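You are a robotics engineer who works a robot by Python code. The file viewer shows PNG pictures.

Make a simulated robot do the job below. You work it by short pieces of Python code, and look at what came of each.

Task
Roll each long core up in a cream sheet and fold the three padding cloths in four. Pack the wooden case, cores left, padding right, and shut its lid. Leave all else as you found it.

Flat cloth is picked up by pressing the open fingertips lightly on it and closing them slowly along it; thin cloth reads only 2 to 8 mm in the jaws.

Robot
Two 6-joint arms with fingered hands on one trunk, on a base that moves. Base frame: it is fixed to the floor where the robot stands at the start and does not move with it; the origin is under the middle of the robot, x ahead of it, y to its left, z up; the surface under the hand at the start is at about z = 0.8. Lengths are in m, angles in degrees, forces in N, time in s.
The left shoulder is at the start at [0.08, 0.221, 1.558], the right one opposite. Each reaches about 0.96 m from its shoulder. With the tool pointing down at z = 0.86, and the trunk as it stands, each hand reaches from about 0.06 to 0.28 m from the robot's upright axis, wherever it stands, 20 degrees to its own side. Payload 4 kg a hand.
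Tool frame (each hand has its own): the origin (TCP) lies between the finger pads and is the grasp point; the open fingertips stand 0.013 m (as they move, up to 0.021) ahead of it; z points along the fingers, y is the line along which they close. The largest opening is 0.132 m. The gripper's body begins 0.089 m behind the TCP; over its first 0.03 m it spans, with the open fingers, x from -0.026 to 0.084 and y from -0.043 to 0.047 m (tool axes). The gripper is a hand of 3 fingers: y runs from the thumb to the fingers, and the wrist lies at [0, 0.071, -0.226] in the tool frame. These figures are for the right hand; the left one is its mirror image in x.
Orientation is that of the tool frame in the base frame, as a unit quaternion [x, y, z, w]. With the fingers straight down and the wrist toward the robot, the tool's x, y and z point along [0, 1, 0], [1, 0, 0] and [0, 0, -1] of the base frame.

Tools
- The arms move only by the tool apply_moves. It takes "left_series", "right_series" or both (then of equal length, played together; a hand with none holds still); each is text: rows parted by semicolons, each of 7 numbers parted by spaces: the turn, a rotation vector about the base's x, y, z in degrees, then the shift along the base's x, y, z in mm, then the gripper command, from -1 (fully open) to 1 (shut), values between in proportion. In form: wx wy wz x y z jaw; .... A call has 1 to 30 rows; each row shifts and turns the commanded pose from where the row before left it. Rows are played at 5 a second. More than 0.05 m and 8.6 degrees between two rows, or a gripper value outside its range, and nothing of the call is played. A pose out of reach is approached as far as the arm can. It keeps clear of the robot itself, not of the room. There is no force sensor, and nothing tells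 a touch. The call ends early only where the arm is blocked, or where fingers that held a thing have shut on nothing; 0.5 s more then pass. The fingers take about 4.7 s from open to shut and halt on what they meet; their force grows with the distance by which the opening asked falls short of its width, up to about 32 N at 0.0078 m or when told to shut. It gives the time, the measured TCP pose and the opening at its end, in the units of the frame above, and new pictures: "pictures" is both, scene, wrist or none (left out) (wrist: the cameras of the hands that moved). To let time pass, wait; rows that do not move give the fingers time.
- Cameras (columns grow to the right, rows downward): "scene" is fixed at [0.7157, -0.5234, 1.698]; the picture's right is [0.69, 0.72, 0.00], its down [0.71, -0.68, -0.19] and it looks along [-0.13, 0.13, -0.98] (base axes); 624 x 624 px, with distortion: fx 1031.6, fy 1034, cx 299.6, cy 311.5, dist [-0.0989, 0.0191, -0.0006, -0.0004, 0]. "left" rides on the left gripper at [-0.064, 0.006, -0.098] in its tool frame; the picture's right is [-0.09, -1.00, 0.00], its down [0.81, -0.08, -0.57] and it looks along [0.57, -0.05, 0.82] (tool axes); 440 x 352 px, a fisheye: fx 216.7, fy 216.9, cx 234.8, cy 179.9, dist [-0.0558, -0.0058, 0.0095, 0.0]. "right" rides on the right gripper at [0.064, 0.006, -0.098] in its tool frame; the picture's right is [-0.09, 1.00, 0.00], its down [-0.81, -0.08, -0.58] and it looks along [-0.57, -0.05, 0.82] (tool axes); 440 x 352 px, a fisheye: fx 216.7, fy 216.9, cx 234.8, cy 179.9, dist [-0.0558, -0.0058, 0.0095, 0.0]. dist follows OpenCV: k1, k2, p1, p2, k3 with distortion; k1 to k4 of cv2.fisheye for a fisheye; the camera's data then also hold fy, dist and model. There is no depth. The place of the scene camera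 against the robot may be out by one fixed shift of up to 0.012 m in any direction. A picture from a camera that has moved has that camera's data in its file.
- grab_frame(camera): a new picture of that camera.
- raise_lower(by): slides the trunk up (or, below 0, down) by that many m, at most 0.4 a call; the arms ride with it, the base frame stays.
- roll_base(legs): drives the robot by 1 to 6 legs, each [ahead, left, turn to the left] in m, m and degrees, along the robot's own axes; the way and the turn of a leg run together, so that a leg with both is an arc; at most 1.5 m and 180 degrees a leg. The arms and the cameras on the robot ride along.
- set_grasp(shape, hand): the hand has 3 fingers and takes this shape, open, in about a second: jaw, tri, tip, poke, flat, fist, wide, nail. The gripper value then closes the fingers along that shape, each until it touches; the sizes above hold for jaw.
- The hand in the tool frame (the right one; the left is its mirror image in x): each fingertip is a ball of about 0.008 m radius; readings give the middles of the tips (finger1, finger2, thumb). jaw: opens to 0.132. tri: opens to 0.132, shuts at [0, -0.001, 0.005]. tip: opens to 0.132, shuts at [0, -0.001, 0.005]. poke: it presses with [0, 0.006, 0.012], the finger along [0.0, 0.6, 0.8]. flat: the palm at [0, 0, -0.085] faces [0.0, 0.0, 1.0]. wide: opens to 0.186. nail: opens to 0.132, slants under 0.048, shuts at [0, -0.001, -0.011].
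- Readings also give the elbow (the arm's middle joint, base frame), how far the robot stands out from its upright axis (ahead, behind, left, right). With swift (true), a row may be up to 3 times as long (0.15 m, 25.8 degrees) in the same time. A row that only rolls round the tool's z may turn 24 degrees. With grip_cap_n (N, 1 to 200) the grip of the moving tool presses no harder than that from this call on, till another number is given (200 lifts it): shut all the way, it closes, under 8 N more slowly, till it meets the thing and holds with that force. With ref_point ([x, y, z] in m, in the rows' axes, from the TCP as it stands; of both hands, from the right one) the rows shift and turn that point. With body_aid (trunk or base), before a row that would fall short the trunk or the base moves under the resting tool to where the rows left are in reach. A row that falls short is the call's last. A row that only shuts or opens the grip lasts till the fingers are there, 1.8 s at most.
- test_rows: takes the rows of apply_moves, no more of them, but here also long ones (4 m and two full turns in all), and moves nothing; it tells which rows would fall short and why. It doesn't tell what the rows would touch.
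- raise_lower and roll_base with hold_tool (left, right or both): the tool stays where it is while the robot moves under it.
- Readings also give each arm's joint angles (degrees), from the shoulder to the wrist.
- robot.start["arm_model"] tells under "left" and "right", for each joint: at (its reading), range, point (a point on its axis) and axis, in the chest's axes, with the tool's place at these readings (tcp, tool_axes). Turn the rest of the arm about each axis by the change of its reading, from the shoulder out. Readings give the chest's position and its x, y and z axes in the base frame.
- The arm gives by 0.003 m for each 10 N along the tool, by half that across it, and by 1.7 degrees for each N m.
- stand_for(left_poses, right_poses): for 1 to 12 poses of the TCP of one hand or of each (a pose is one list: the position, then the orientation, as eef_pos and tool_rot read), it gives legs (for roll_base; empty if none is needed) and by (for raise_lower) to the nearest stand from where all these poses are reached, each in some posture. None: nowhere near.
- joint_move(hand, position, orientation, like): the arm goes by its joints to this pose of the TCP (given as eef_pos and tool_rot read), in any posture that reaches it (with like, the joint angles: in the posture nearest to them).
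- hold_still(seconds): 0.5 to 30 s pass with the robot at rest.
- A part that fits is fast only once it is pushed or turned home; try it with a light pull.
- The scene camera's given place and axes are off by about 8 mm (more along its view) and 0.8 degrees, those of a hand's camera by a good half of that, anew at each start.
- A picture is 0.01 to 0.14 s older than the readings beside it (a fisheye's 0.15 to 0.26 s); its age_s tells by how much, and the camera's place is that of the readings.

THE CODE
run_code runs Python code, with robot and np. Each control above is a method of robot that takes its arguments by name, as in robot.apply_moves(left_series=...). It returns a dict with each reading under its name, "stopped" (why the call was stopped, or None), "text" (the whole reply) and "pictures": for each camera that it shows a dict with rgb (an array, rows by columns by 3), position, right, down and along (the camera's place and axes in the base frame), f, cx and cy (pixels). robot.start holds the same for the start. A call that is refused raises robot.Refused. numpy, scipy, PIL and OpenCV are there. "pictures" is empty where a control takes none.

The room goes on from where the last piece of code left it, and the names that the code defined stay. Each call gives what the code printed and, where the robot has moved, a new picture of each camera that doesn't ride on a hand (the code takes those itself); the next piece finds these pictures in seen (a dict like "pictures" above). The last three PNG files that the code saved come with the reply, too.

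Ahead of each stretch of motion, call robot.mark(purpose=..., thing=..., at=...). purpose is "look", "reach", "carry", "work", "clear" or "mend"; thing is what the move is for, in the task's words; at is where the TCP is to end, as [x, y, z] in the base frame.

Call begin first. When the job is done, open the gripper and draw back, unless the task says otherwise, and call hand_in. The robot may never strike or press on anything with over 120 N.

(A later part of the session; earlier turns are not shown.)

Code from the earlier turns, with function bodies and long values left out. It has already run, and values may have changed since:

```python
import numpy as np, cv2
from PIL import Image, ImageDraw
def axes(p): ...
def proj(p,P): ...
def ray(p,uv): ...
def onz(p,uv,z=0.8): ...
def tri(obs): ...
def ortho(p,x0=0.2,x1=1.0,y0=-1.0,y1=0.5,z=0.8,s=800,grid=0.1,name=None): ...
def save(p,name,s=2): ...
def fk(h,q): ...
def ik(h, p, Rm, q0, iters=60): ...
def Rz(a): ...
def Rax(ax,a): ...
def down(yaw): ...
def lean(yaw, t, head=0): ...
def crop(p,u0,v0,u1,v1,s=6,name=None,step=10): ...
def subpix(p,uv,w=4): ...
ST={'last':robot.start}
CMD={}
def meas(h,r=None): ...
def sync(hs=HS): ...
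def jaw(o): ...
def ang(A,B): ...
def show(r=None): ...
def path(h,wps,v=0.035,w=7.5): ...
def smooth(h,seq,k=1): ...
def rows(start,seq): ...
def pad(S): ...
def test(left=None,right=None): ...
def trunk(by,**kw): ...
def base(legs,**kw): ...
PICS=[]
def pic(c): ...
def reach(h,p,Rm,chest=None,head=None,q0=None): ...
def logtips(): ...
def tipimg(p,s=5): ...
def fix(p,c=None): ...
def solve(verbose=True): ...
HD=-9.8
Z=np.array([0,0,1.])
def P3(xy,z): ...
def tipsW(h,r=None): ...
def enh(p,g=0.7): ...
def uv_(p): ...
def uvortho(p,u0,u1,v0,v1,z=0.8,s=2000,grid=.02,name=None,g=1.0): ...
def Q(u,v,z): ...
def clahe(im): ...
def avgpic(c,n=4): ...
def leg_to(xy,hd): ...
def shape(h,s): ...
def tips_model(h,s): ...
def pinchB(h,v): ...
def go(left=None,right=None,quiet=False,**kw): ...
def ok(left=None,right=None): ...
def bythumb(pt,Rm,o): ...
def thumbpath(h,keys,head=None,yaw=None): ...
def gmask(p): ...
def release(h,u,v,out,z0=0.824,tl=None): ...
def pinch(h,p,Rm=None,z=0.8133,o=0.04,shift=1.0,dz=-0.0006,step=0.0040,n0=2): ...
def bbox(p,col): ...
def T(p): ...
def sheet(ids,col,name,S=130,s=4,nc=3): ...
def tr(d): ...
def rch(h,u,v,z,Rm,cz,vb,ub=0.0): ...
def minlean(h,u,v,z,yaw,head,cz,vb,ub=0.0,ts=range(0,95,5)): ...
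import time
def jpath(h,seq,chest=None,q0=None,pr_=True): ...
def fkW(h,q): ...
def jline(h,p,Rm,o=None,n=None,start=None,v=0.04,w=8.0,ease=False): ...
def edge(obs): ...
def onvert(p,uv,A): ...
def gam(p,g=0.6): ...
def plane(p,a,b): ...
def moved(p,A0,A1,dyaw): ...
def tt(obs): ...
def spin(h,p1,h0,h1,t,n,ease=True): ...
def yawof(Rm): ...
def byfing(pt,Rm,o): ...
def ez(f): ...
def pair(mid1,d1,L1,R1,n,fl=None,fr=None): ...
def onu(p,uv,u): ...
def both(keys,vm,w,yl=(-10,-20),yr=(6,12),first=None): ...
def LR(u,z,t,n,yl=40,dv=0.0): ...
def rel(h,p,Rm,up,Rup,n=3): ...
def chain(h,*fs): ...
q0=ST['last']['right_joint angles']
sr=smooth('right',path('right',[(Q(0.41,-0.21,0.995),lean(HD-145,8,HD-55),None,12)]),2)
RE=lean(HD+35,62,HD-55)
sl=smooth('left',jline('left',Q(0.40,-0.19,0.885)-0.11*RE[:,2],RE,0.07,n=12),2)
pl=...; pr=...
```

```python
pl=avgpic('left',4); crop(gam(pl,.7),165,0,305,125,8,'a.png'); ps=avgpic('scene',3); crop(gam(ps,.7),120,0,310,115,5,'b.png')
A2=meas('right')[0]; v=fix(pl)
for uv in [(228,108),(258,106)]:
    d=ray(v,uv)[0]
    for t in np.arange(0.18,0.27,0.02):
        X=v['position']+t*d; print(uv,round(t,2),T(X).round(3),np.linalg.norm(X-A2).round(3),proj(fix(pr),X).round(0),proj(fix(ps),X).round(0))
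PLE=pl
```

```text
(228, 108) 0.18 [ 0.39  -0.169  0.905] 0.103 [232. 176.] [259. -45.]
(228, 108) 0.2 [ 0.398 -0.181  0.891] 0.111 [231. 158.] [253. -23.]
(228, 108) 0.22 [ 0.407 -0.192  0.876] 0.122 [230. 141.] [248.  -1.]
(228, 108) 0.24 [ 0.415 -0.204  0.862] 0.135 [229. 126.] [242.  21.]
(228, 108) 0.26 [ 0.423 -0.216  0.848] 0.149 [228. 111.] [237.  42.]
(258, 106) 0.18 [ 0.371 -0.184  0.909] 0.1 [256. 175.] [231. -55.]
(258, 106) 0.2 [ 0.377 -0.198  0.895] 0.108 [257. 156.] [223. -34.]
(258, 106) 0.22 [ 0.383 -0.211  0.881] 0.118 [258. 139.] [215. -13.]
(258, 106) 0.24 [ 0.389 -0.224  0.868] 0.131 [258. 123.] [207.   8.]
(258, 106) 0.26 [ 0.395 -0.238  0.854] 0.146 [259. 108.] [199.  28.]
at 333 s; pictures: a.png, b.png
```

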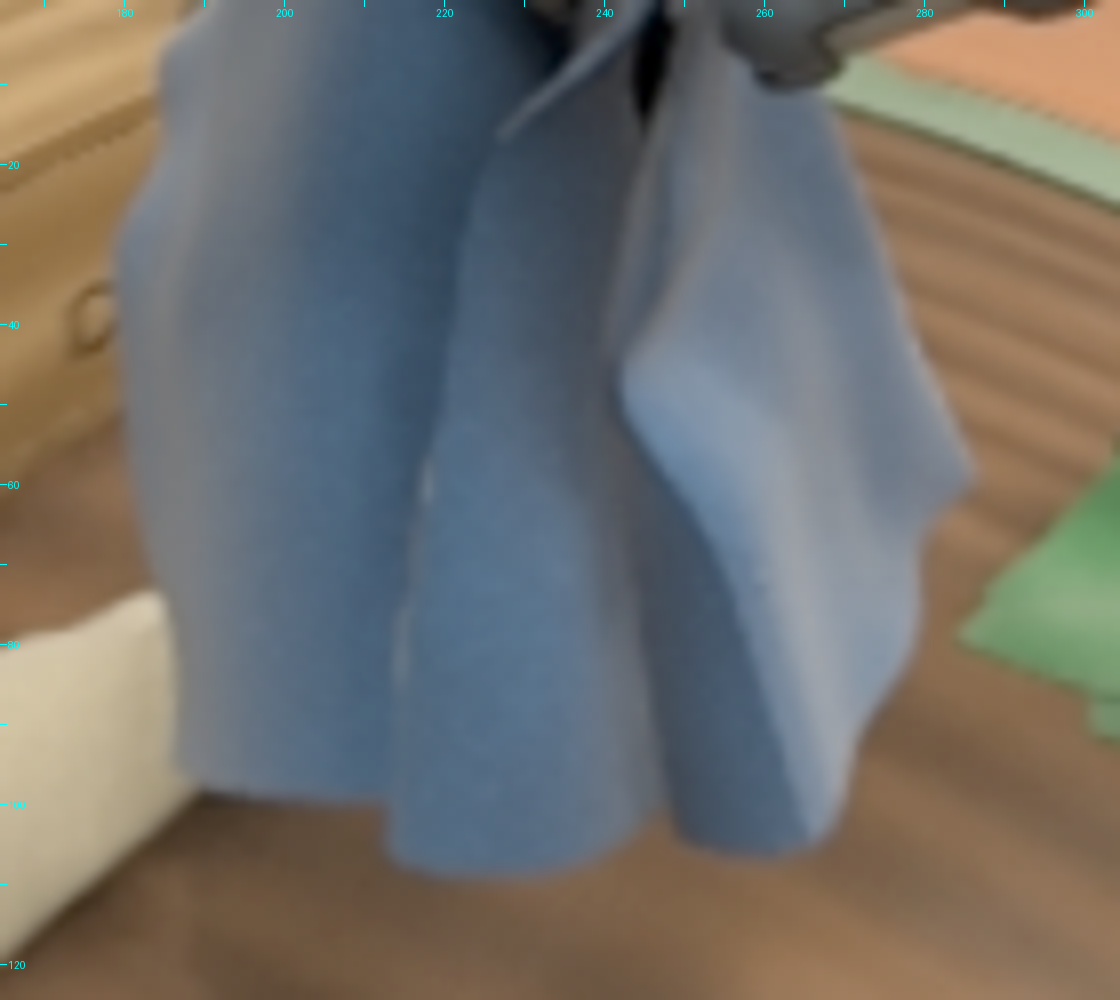

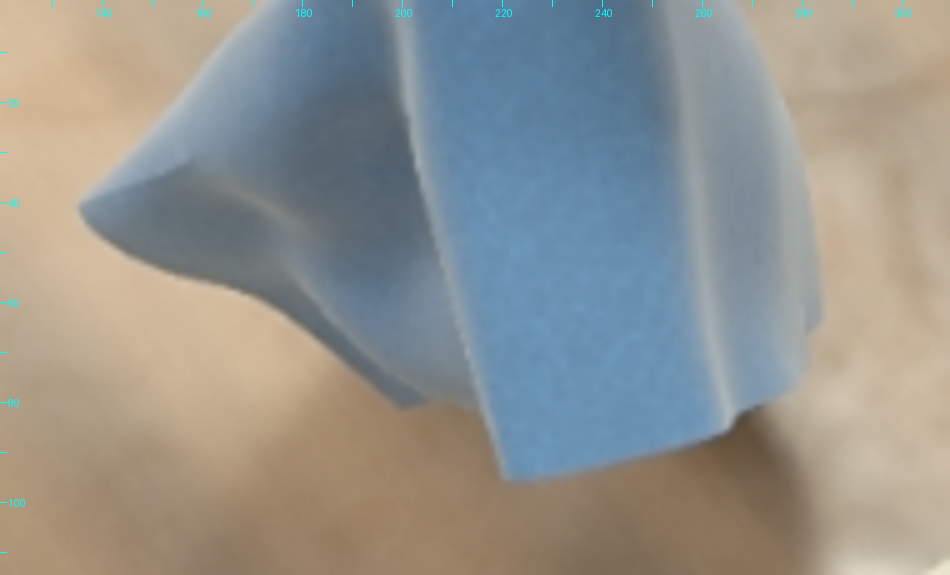

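```python
GE=Q(0.404,-0.216,0.892)
s=smooth('left',path('left',[(GE-0.035*(Rz(HD-55)@[1,0,0]),lean(HD+35,66,HD-55),0.07,4)]),1)
if ok(s):
    robot.mark(purpose='mend',thing='second fold of the blue padding cloth',at=GE.tolist())
    go(s); pl=avgpic('left',3); save(gam(pl,.7),'l.png'); crop(gam(pl,.7),170,40,320,190,6,'a.png')
```

```text
4 rows: every row is in reach
left fingertips at the last pose, as now bent (base frame): [[0.388, -0.24, 0.9], [0.384, -0.231, 0.878], [0.308, -0.271, 0.889]]
t 334.2 stopped None base [-0.0185, -0.1208, -10.2] chest z 1.575
left [ 0.3461 -0.2492  0.8903] err mm [-0.3  0.7 -1.7] ang 0.1 open 0.0692 q [-18, -8, 0, 66, 80, -72, -13]
right [ 0.3691 -0.2777  0.9961] err mm [ 0.8 -1.   1.1] ang 0.5 open 0.0106 q [-25, -16, 0, 115, 0, -58, 167]
at 335 s; pictures: scene, l.png, a.png
```

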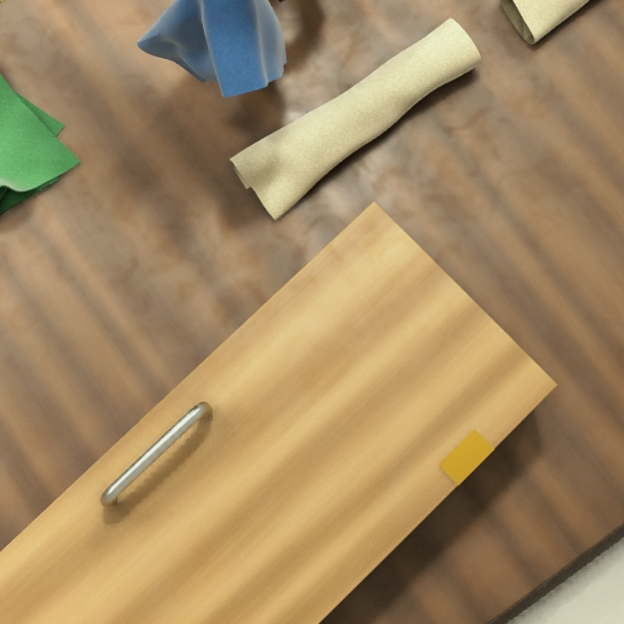

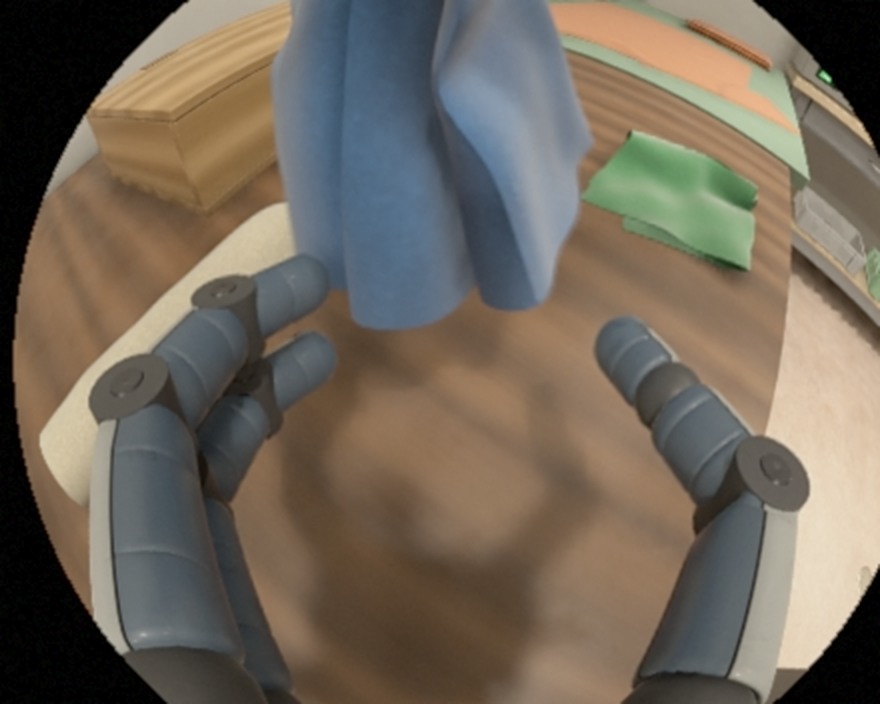

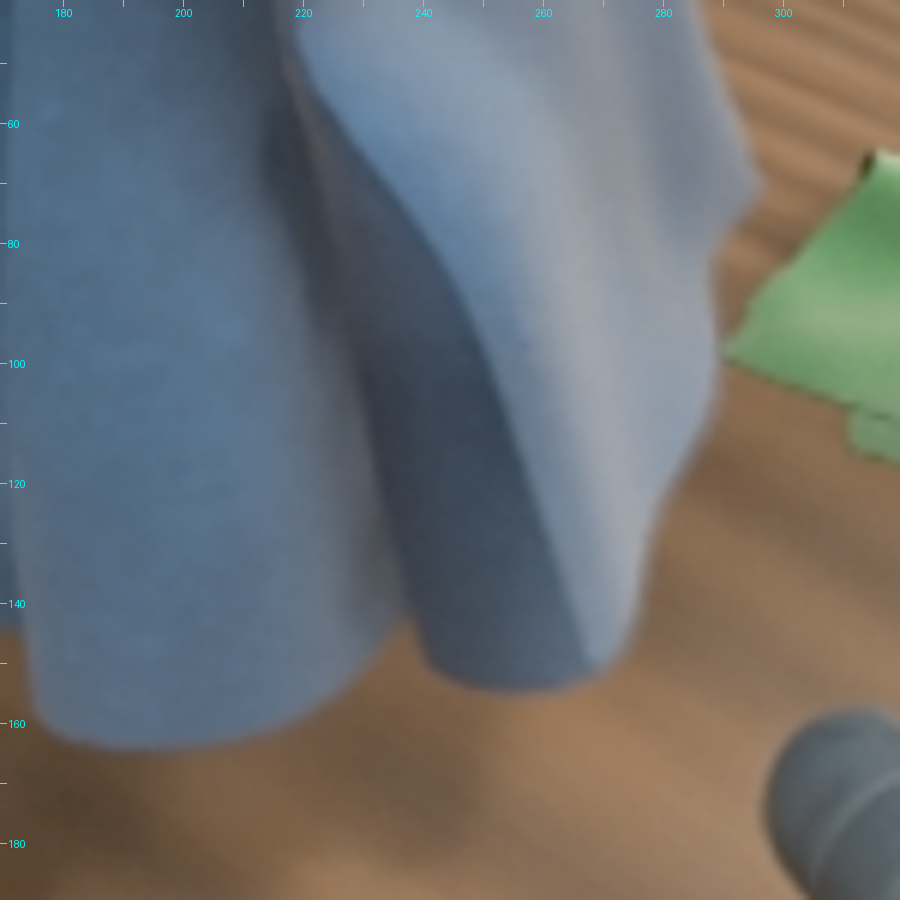

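```python
Pl,Rl=meas('left')
for a,b in [((213.5,107),(176.5,160)),((226,109),(197,164)),((249,103),(241,151)),((259,106.5),(257,154.5)),((268,104),(273,149)),((243,47),(219,46))]:
    X=tt([(fix(PLE),a),(fix(pl),b)]); print('   tool',(Rl.T@(X-Pl)*1000).round(0))
```

```text
[ 0.41  -0.174  0.89 ] dist 0.113 [0.1 0.1]
   tool [-1. 29.  4.]
[ 0.399 -0.178  0.891] dist 0.111 [0.1 0.1]
   tool [-1. 18.  2.]
[ 0.387 -0.199  0.891] dist 0.108 [0.7 0.7]
   tool [-6. -4. 11.]
[ 0.38  -0.207  0.885] dist 0.115 [0.2 0.2]
   tool [ -2. -14.  16.]
[ 0.375 -0.216  0.887] dist 0.115 [0.4 0.4]
   tool [ -5. -24.  19.]
[ 0.4   -0.194  0.95 ] dist 0.051 [0.7 0.7]
   tool [-61.   9. -10.]
at 335 s; pictures: none, as the robot has not moved
```

```python
Rl=CMD['left'][1]; G2=CMD['left'][0]+Rl@np.array([-0.019,0.003,0.022])
s=path('left',[(G2,Rl,0.068,3),(None,None,0.0,12),(None,None,None,2)])
robot.mark(purpose='mend',thing='both ends of the closed edge of the blue padding cloth',at=G2.tolist())
go(s,grip_cap_n=18); pl=avgpic('left',3); pr=avgpic('right',3); save(gam(pl,.7),'l.png'); save(gam(pr,.7),'r.png'); print(np.linalg.norm(meas('left')[0]-meas('right')[0]),T(meas('left')[0]),T(meas('right')[0]))
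```

```text
t 340.4 stopped None base [-0.0185, -0.1208, -10.2] chest z 1.575
left [ 0.361  -0.2735  0.8993] err mm [-0.   0.3 -1.1] ang 0.1 open 0.0132 q [-21, -5, 0, 65, 80, -70, -11]
right [ 0.3688 -0.2775  0.9962] err mm [ 0.5 -0.8  1.2] ang 0.5 open 0.0106 q [-25, -16, 0, 115, 0, -58, 167]
0.09729568335748508 [ 0.40228455 -0.20806343  0.8993    ] [ 0.41065157 -0.21067743  0.9962    ]
at 340 s; pictures: scene, l.png, r.png
```

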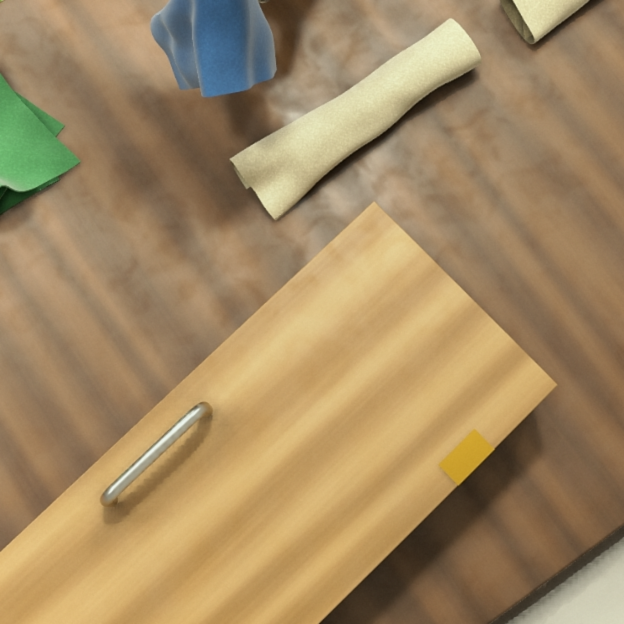

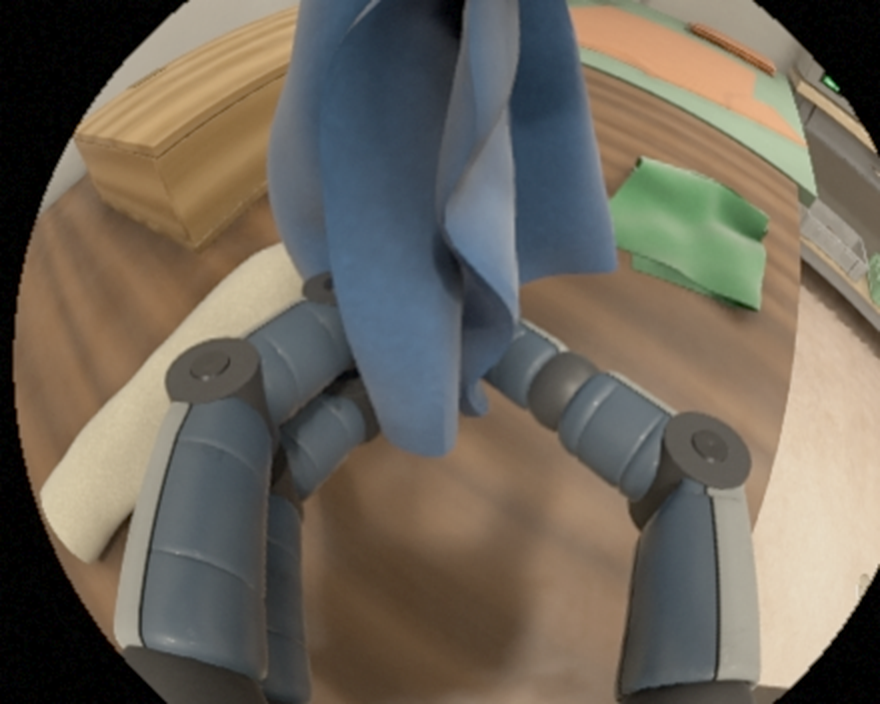

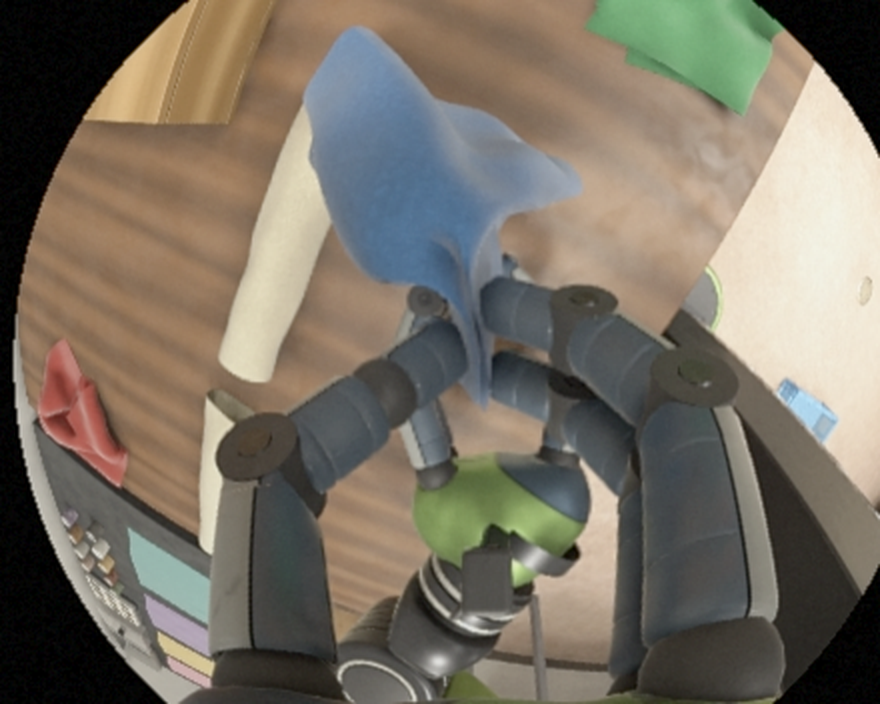

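```python
th=118; dv_=Rz(HD+th)@np.array([1,0,0.])
sl,sr=pair(Q(0.42,-0.19,0.975),0.098*dv_,((35,66,-55),(28,26,-58)),((-145,8,-55),(-152,-32,-62)),12)
for h,s in (('left',sl),('right',sr)):
    j=jpath(h,s,pr_=False); print([np.round(q).astype(int).tolist() for q,e in j[::4]+j[-1:]],round(max(e for q,e in j),3))
if ok(sl,sr):
    robot.mark(purpose='work',thing='second fold of the blue padding cloth',at=sr[-1][0].tolist())
    go(sl,sr); time.sleep(0.7); pl=avgpic('left',3); pr=avgpic('right',3); save(gam(pl,.7),'l.png'); save(gam(pr,.7),'r.png'); crop(gam(avgpic('scene',2),.7),120,0,340,130,4,'b.png')
```

```text
[[-21, -5, 0, 66, 78, -70, -7], [-19, -9, 0, 82, 62, -78, 15], [-20, -7, 0, 95, 49, -93, 37], [-22, -4, 0, 97, 45, -100, 46]] 0.0
[[-22, -15, 0, 114, 4, -59, 164], [-10, -11, 0, 110, 22, -66, 157], [2, -5, 0, 99, 40, -71, 152], [5, -3, 0, 93, 47, -72, 151]] 0.0
12 rows: every row is in reach
left fingertips at the last pose, as now bent (base frame): [[0.379, -0.22, 0.977], [0.373, -0.2, 0.965], [0.358, -0.215, 0.973]]
right fingertips at the last pose, as now bent (base frame): [[0.391, -0.316, 0.967], [0.385, -0.297, 0.979], [0.405, -0.302, 0.976]]
t 343.3 stopped None base [-0.0185, -0.1208, -10.2] chest z 1.575
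left [ 0.3668 -0.2125  0.9735] err mm [ 0.6 -0.3 -1.5] ang 0.6 open 0.011 q [-22, -5, 0, 98, 44, -100, 46]
right [ 0.3971 -0.3058  0.9767] err mm [ 0.3 -0.5  1.7] ang 0.4 open 0.0102 q [5, -4, 0, 95, 47, -72, 152]
at 344 s; pictures: scene, l.png, r.png, b.png
```

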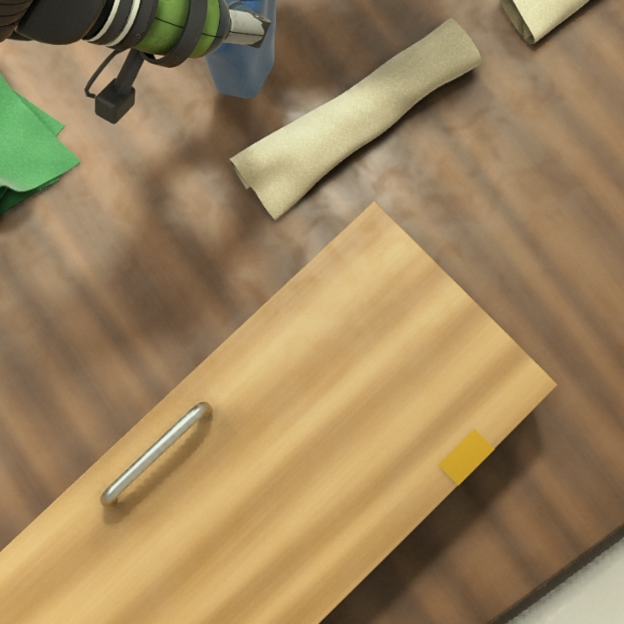

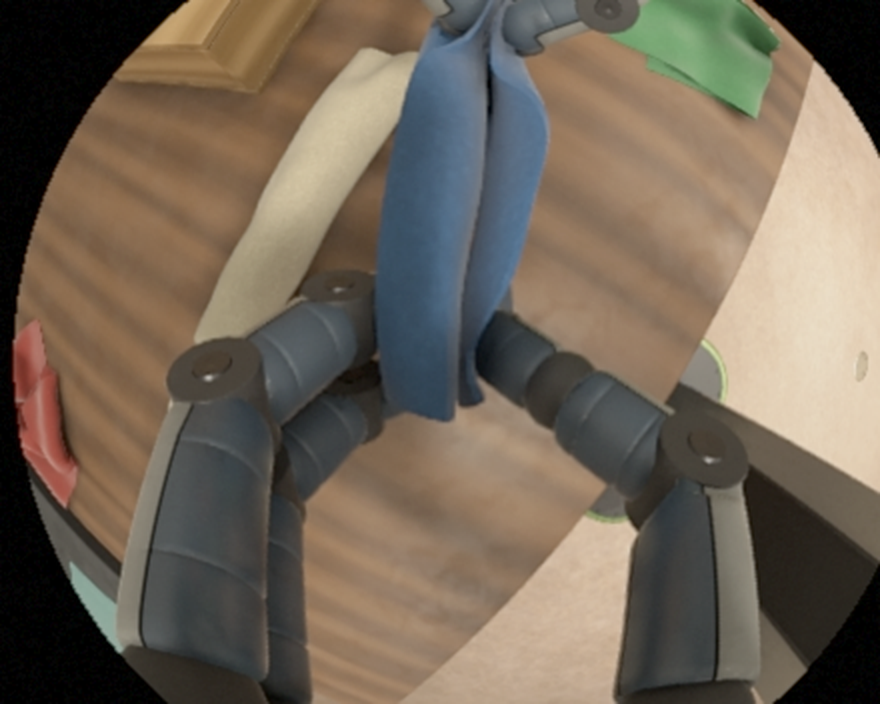

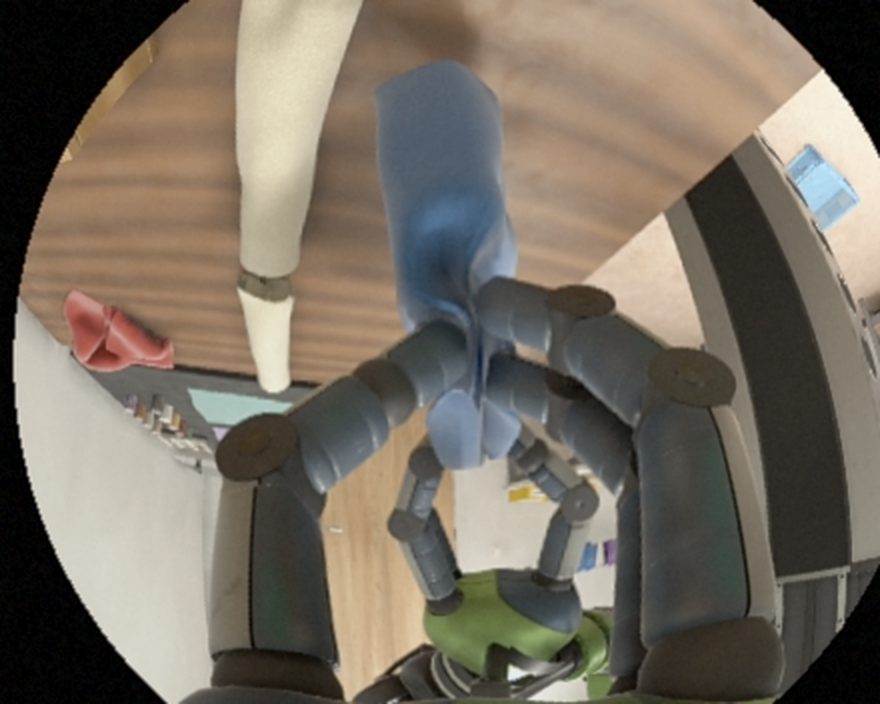

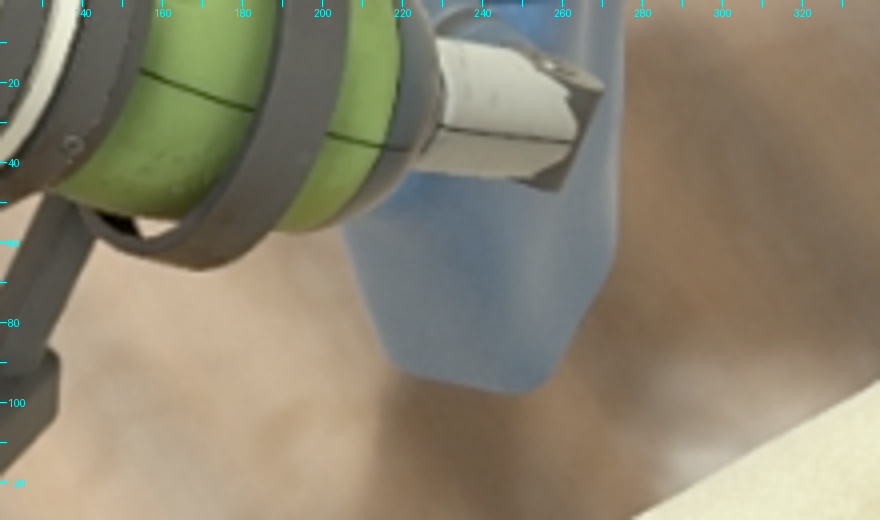

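```python
def pk(m,z,th,tl,tr,n,o=None,sp=0.098,dl=(0,0),dr=(0,0)):
    d=Rz(HD+th)@np.array([1,0,0.]); c=Q(m[0],m[1],z)
    return (c+d*sp/2,lean(HD+th-90,tl,HD+th-180),o,n),(c-d*sp/2,lean(HD+th-270,tr,HD+th),o,n)
K=[pk((0.448,-0.185),0.935,112,24,30,3),pk((0.412,-0.197),0.89,110,22,28,3),pk((0.365,-0.213),0.852,109,20,25,3),pk((0.328,-0.226),0.833,109,20,22,3)]
sl,sr=smooth('left',path('left',[k[0] for k in K]),1),smooth('right',path('right',[k[1] for k in K]),1)
for h,s in (('left',sl),('right',sr)):
    j=jpath(h,s,pr_=False); print([np.round(q).astype(int).tolist() for q,e in j[::4]+j[-1:]],round(max(e for q,e in j),3))
if ok(sl,sr):
    robot.mark(purpose='work',thing='second fold of the blue padding cloth',at=sr[-1][0].tolist())
    go(sl,sr); pl=avgpic('left',3); pr=avgpic('right',3); save(gam(pl,.7),'l.png'); save(gam(pr,.7),'r.png')
```

```text
[[-20, -2, 0, 92, 44, -102, 43], [-21, 3, 0, 78, 41, -100, 34], [-29, 1, 0, 73, 41, -91, 35], [-34, -2, 0, 72, 42, -85, 36]] 0.0
[[4, -2, 0, 91, 46, -69, 151], [4, -5, 0, 85, 46, -58, 148], [7, -12, 0, 84, 48, -51, 139], [9, -17, 0, 85, 48, -48, 133]] 0.0
12 rows: every row is in reach
left fingertips at the last pose, as now bent (base frame): [[0.288, -0.241, 0.832], [0.284, -0.218, 0.824], [0.269, -0.231, 0.831]]
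right fingertips at the last pose, as now bent (base frame): [[0.285, -0.338, 0.826], [0.283, -0.316, 0.836], [0.301, -0.325, 0.833]]
t 346.6 stopped None base [-0.0185, -0.1208, -10.2] chest z 1.575
left [ 0.2769 -0.2303  0.8325] err mm [-0.  -0.1 -0.5] ang 0.4 open 0.0101 q [-34, -3, 0, 73, 42, -85, 37]
right [ 0.2918 -0.327   0.8344] err mm [-0.8 -0.1  1.4] ang 0.3 open 0.0101 q [8, -18, 0, 86, 48, -48, 134]
at 347 s; pictures: scene, l.png, r.png
```

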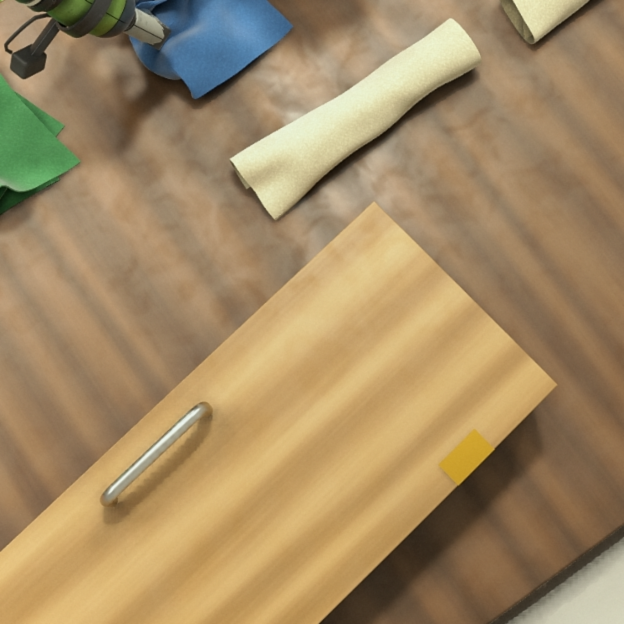

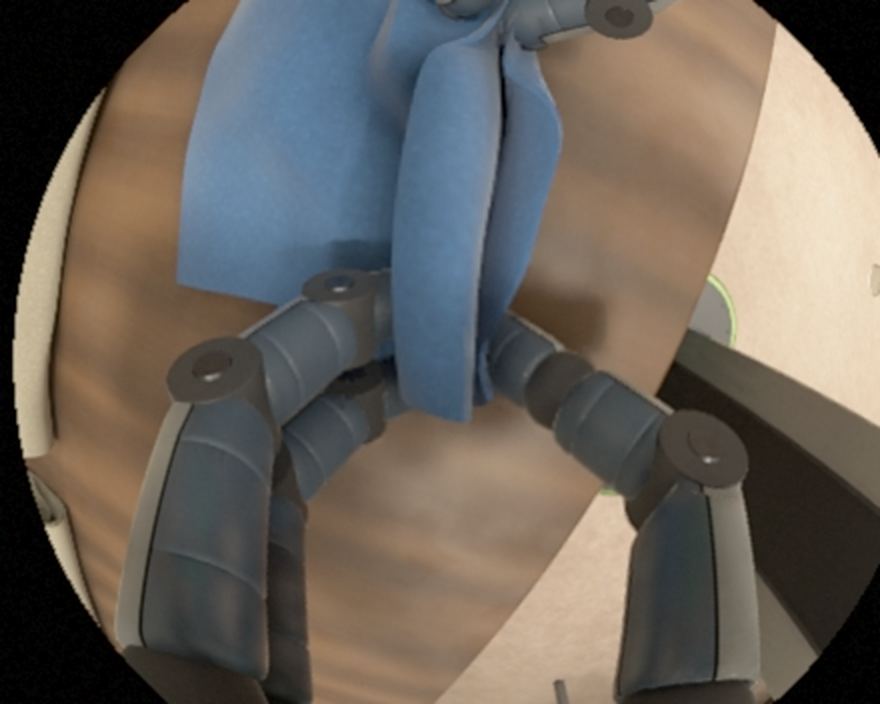

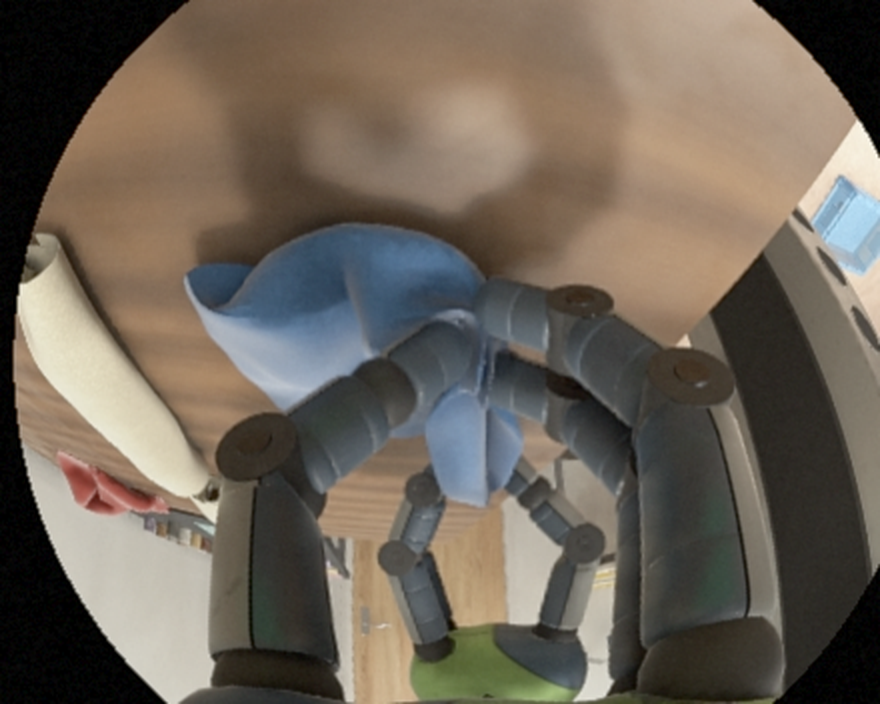

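```python
th=109; d=Rz(HD+th)@np.array([1,0,0.]); nr=Rz(HD+th+90)@np.array([1,0,0.])
def rel2(h,out,Rup):
    p,Rm,_=CMD[h]; CMD[h][2]=0.009
    return path(h,[(p+0.018*nr,Rm,0.048,5),(p+0.036*nr+0.004*Z,None,0.052,3),(p+0.038*nr+0.03*Z+0.015*out*d,None,None,2),(p+0.0*nr+0.085*Z+0.05*out*d,Rup,0.04,3)])
sl=rel2('left',1,lean(HD+12,32,HD-55)); sr=rel2('right',-1,lean(HD-145,12,HD+80))
if ok(sl,sr):
    robot.mark(purpose='clear',thing='blue padding cloth',at=sr[-1][0].tolist())
    go(sl,sr); pl=avgpic('left',3); pr=avgpic('right',3); save(gam(pl,.7),'l.png'); save(gam(pr,.7),'r.png')
    A=[uvortho(p,0.22,0.5,-0.38,-0.08,z=0.81,s=2400,grid=.02) for p in (pl,pr)]; Image.fromarray(np.hstack(A)).save('o.png')
```

```text
13 rows: every row is in reach
left fingertips at the last pose, as now bent (base frame): [[0.28, -0.192, 0.921], [0.279, -0.171, 0.909], [0.261, -0.182, 0.914]]
right fingertips at the last pose, as now bent (base frame): [[0.298, -0.391, 0.912], [0.289, -0.369, 0.917], [0.309, -0.373, 0.92]]
t 349.8 stopped None base [-0.0185, -0.1208, -10.2] chest z 1.575
left [ 0.2682 -0.1809  0.9173] err mm [-0.7 -0.1 -0.7] ang 0.3 open 0.0403 q [-29, -20, 0, 102, 38, -89, 27]
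right [ 0.3005 -0.3771  0.9197] err mm [-0.1 -0.8  1.7] ang 0.4 open 0.0397 q [16, -23, 0, 105, 48, -62, 115]
at 350 s; pictures: scene, l.png, r.png, o.png
```

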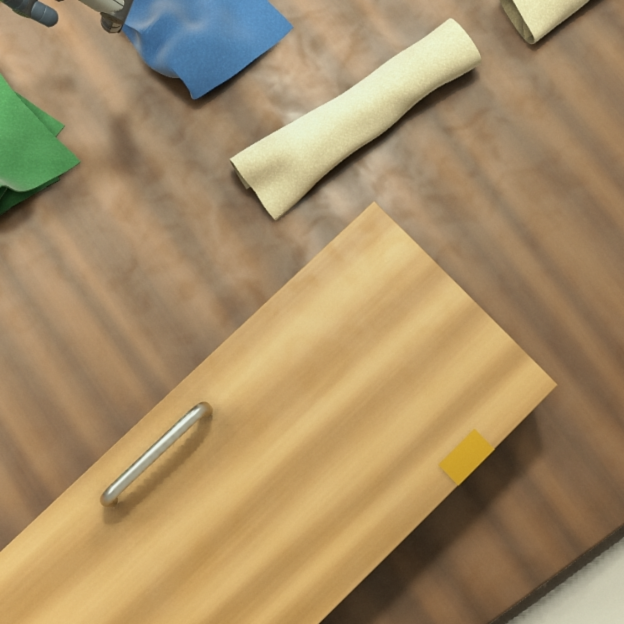

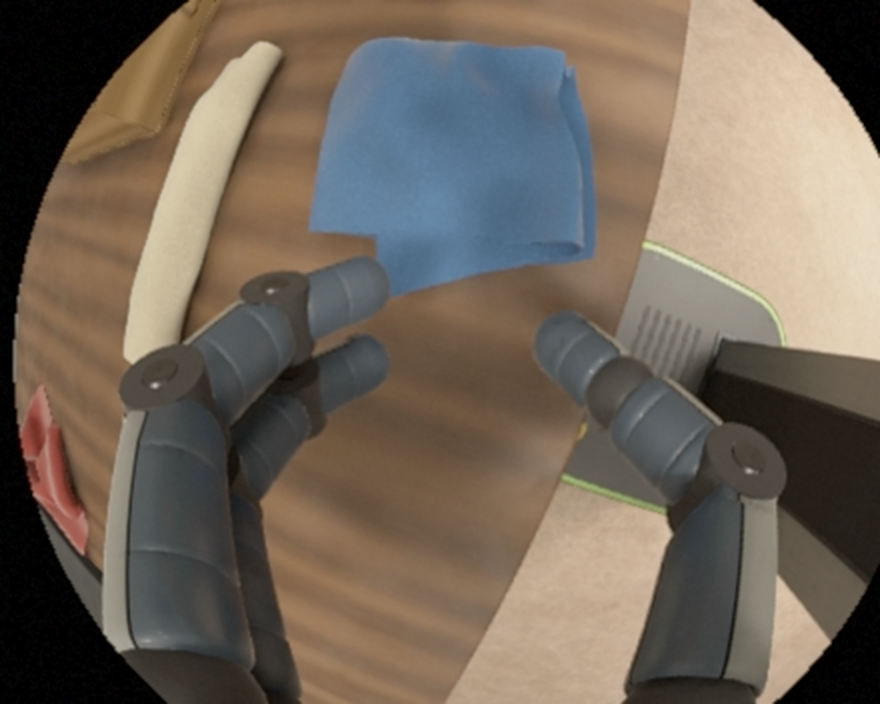

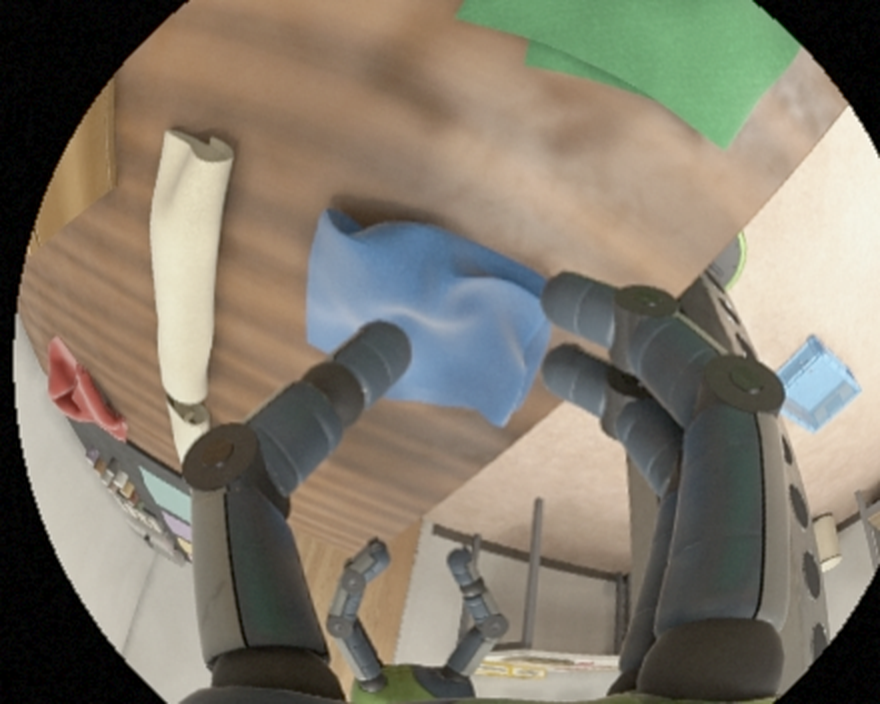

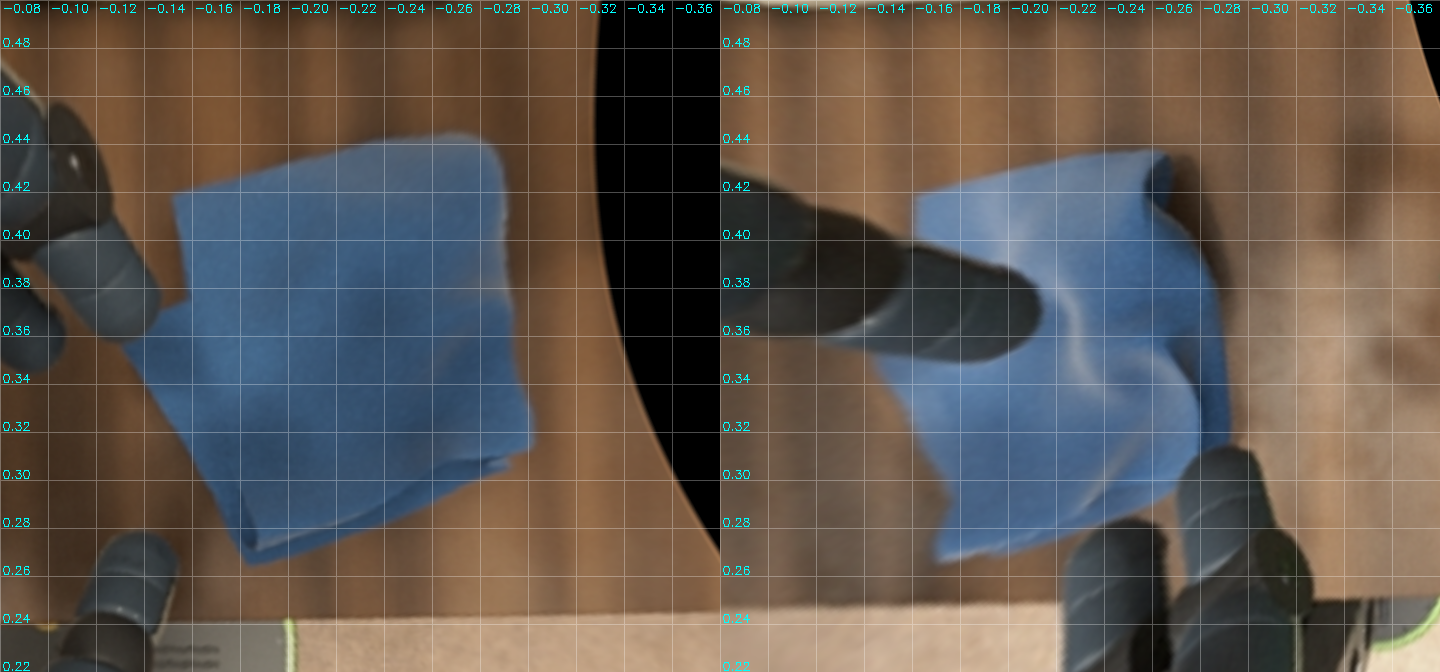

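```python
sc=[]
for p in PICS[129:]:
    if p['cam']=='scene': continue
    try:
        b=bbox(p,'r'); sc.append((int(b[2]*b[3]),p['id']))
    except Exception: pass
print(sorted(sc)[::-1][:12])
sheet([129,131,133,130,134,135],'r','a.png',S=150,s=4)
```

```text
[(5915, 133), (5358, 129), (2847, 176), (2772, 192), (2730, 197), (2635, 198), (2278, 142), (2278, 135), (2226, 162), (1792, 134), (1620, 203), (1404, 204)]
at 350 s; pictures: a.png
```

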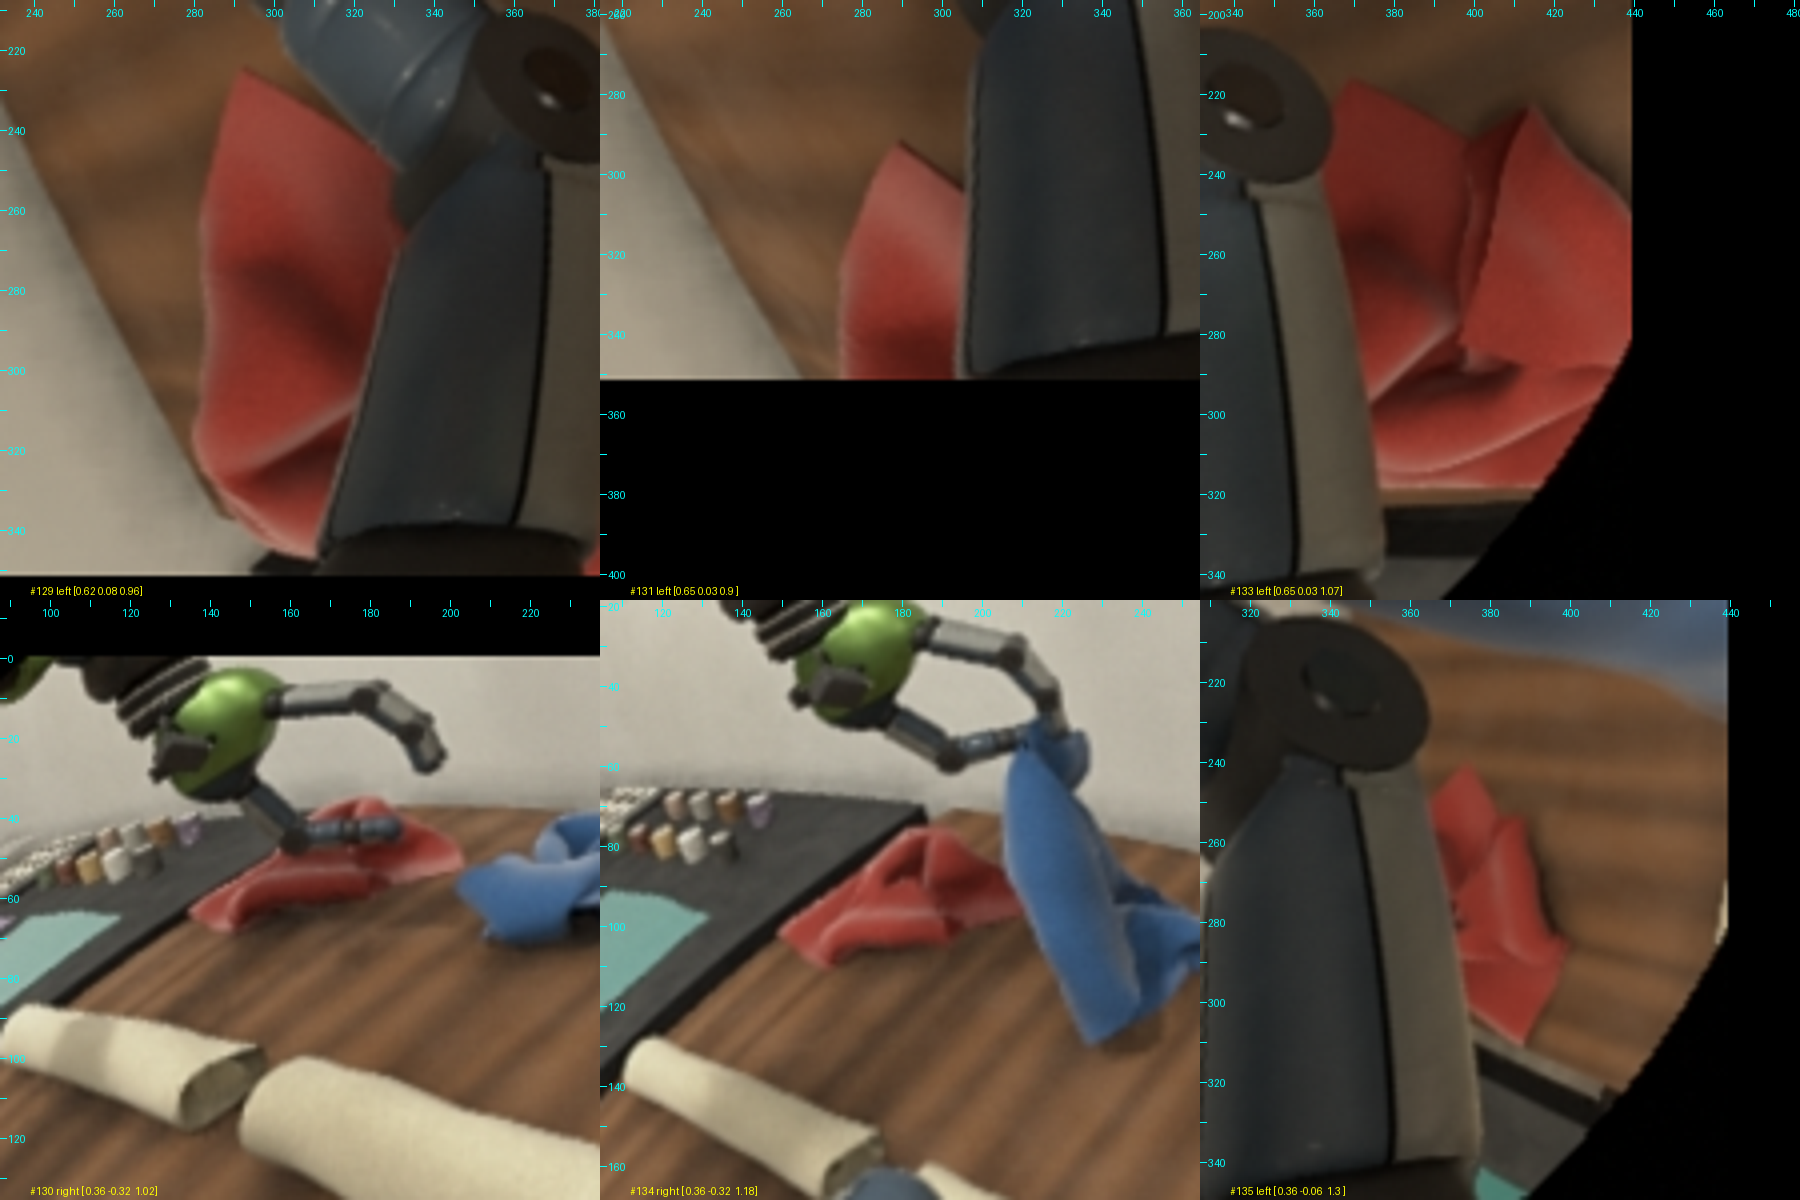

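```python
r3=tr({133:(396.5,282.5),49:(174,127),47:(174,74),43:(184,59),51:(26,158)})
r2=tr({133:(369.5,216.5),49:(239,138),47:(246,92),43:(241,75),129:(292.5,225),131:(289,292.5),8:(399,80.5),2:(99,110)})
r1=tr({2:(228,209),5:(209,271.5),43:(102,96),0:(136,217),134:(149,101)})
rt=tr({133:(414.5,222.5),2:(135,106),49:(217,153),47:(221,98)})
for X in (r3,r2,r1,rt): print(proj(fix(PICS[133]),X).round(0))
e1,s1=edge([(PICS[133],(396.5,282.5),(410,228)),(PICS[49],(174,127),(208,148)),(PICS[47],(174,74),(203,90))]); print(T(e1).round(2),s1.round(2))
e2,s2=edge([(PICS[133],(396.5,282.5),(420,289)),(PICS[49],(174,127),(152,141)),(PICS[47],(174,74),(150,84))]); print(T(e2).round(2),s2.round(2))
A=[uvortho(PICS[i],0.62,0.95,0.05,0.36,z=0.82,s=2200,grid=.02) for i in (133,49)]; Image.fromarray(np.hstack(A)).save('o.png')
```

```text
[0.7728 0.1968 0.8335] [2.  2.5 2.6 1.6 4.9]
[0.8035 0.1039 0.8015] [2.  2.9 1.2 0.7 0.1 0.8 3.9 1.8]
[0.6941 0.3054 0.8096] [1.6 0.9 1.  1.7 2.1]
[0.7305 0.1318 0.8211] [5.4 5.1 5.5 4.1]
[396. 281.]
[368. 217.]
[452. 317.]
[416. 227.]
[-0.4  -0.86 -0.3 ] [1.62 0.61 0.03]
[-0.89  0.45  0.04] [1.71 0.3  0.04]
at 350 s; pictures: o.png
```

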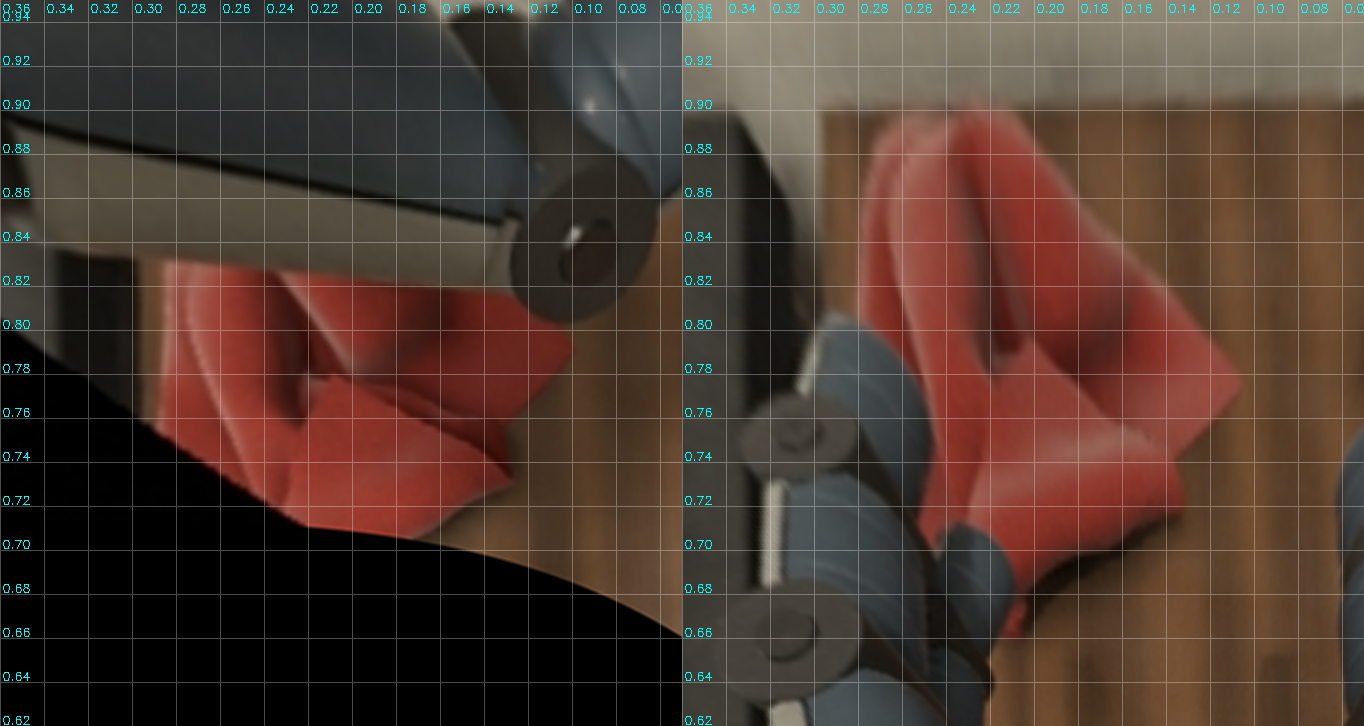

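```python
for yaw in (95,110,125):
    for t in (0,6,12,20):
        g=[cz for cz in np.arange(1.44,1.18,-0.02) if reach('left',Q(0.80,0.13,0.814),lean(HD+yaw,t,HD+yaw-90),chest=Q(0,0.06,cz),head=HD,q0=[0,30,0,40,20,-60,100])[1]<1e-3]
        print(yaw,t,(round(g[0],2),round(g[-1],2)) if g else None)
e1,s1=edge([(PICS[133],(369.5,216.5),(396,229)),(PICS[49],(239,138),(217,150)),(PICS[129],(292.5,225),(325,246))]); print(T(e1).round(2))
for i,uvs in ((129,[(292.5,225),(325,246),(283,262),(288,238)]),(133,[(369.5,216.5),(396,229),(363,236)])):
    print([T(x).round(3).tolist() for x in onz(fix(PICS[i]),uvs,0.803)])
uvortho(PICS[129],0.72,0.9,0.06,0.24,z=0.803,s=4000,grid=.01,name='o.png')
```

```text
95 0 None
95 6 (np.float64(1.2), np.float64(1.2))
95 12 (np.float64(1.26), np.float64(1.2))
95 20 (np.float64(1.32), np.float64(1.2))
110 0 None
110 6 (np.float64(1.24), np.float64(1.2))
110 12 (np.float64(1.3), np.float64(1.2))
110 20 (np.float64(1.34), np.float64(1.2))
125 0 (np.float64(1.24), np.float64(1.2))
125 6 (np.float64(1.28), np.float64(1.2))
125 12 (np.float64(1.32), np.float64(1.2))
125 20 (np.float64(1.36), np.float64(1.2))
[-0.8   0.58  0.14]
[[0.802, 0.104, 0.803], [0.769, 0.136, 0.803], [0.849, 0.147, 0.803], [0.819, 0.117, 0.803]]
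[[0.8, 0.104, 0.803], [0.766, 0.134, 0.803], [0.823, 0.129, 0.803]]
at 350 s; pictures: o.png
```

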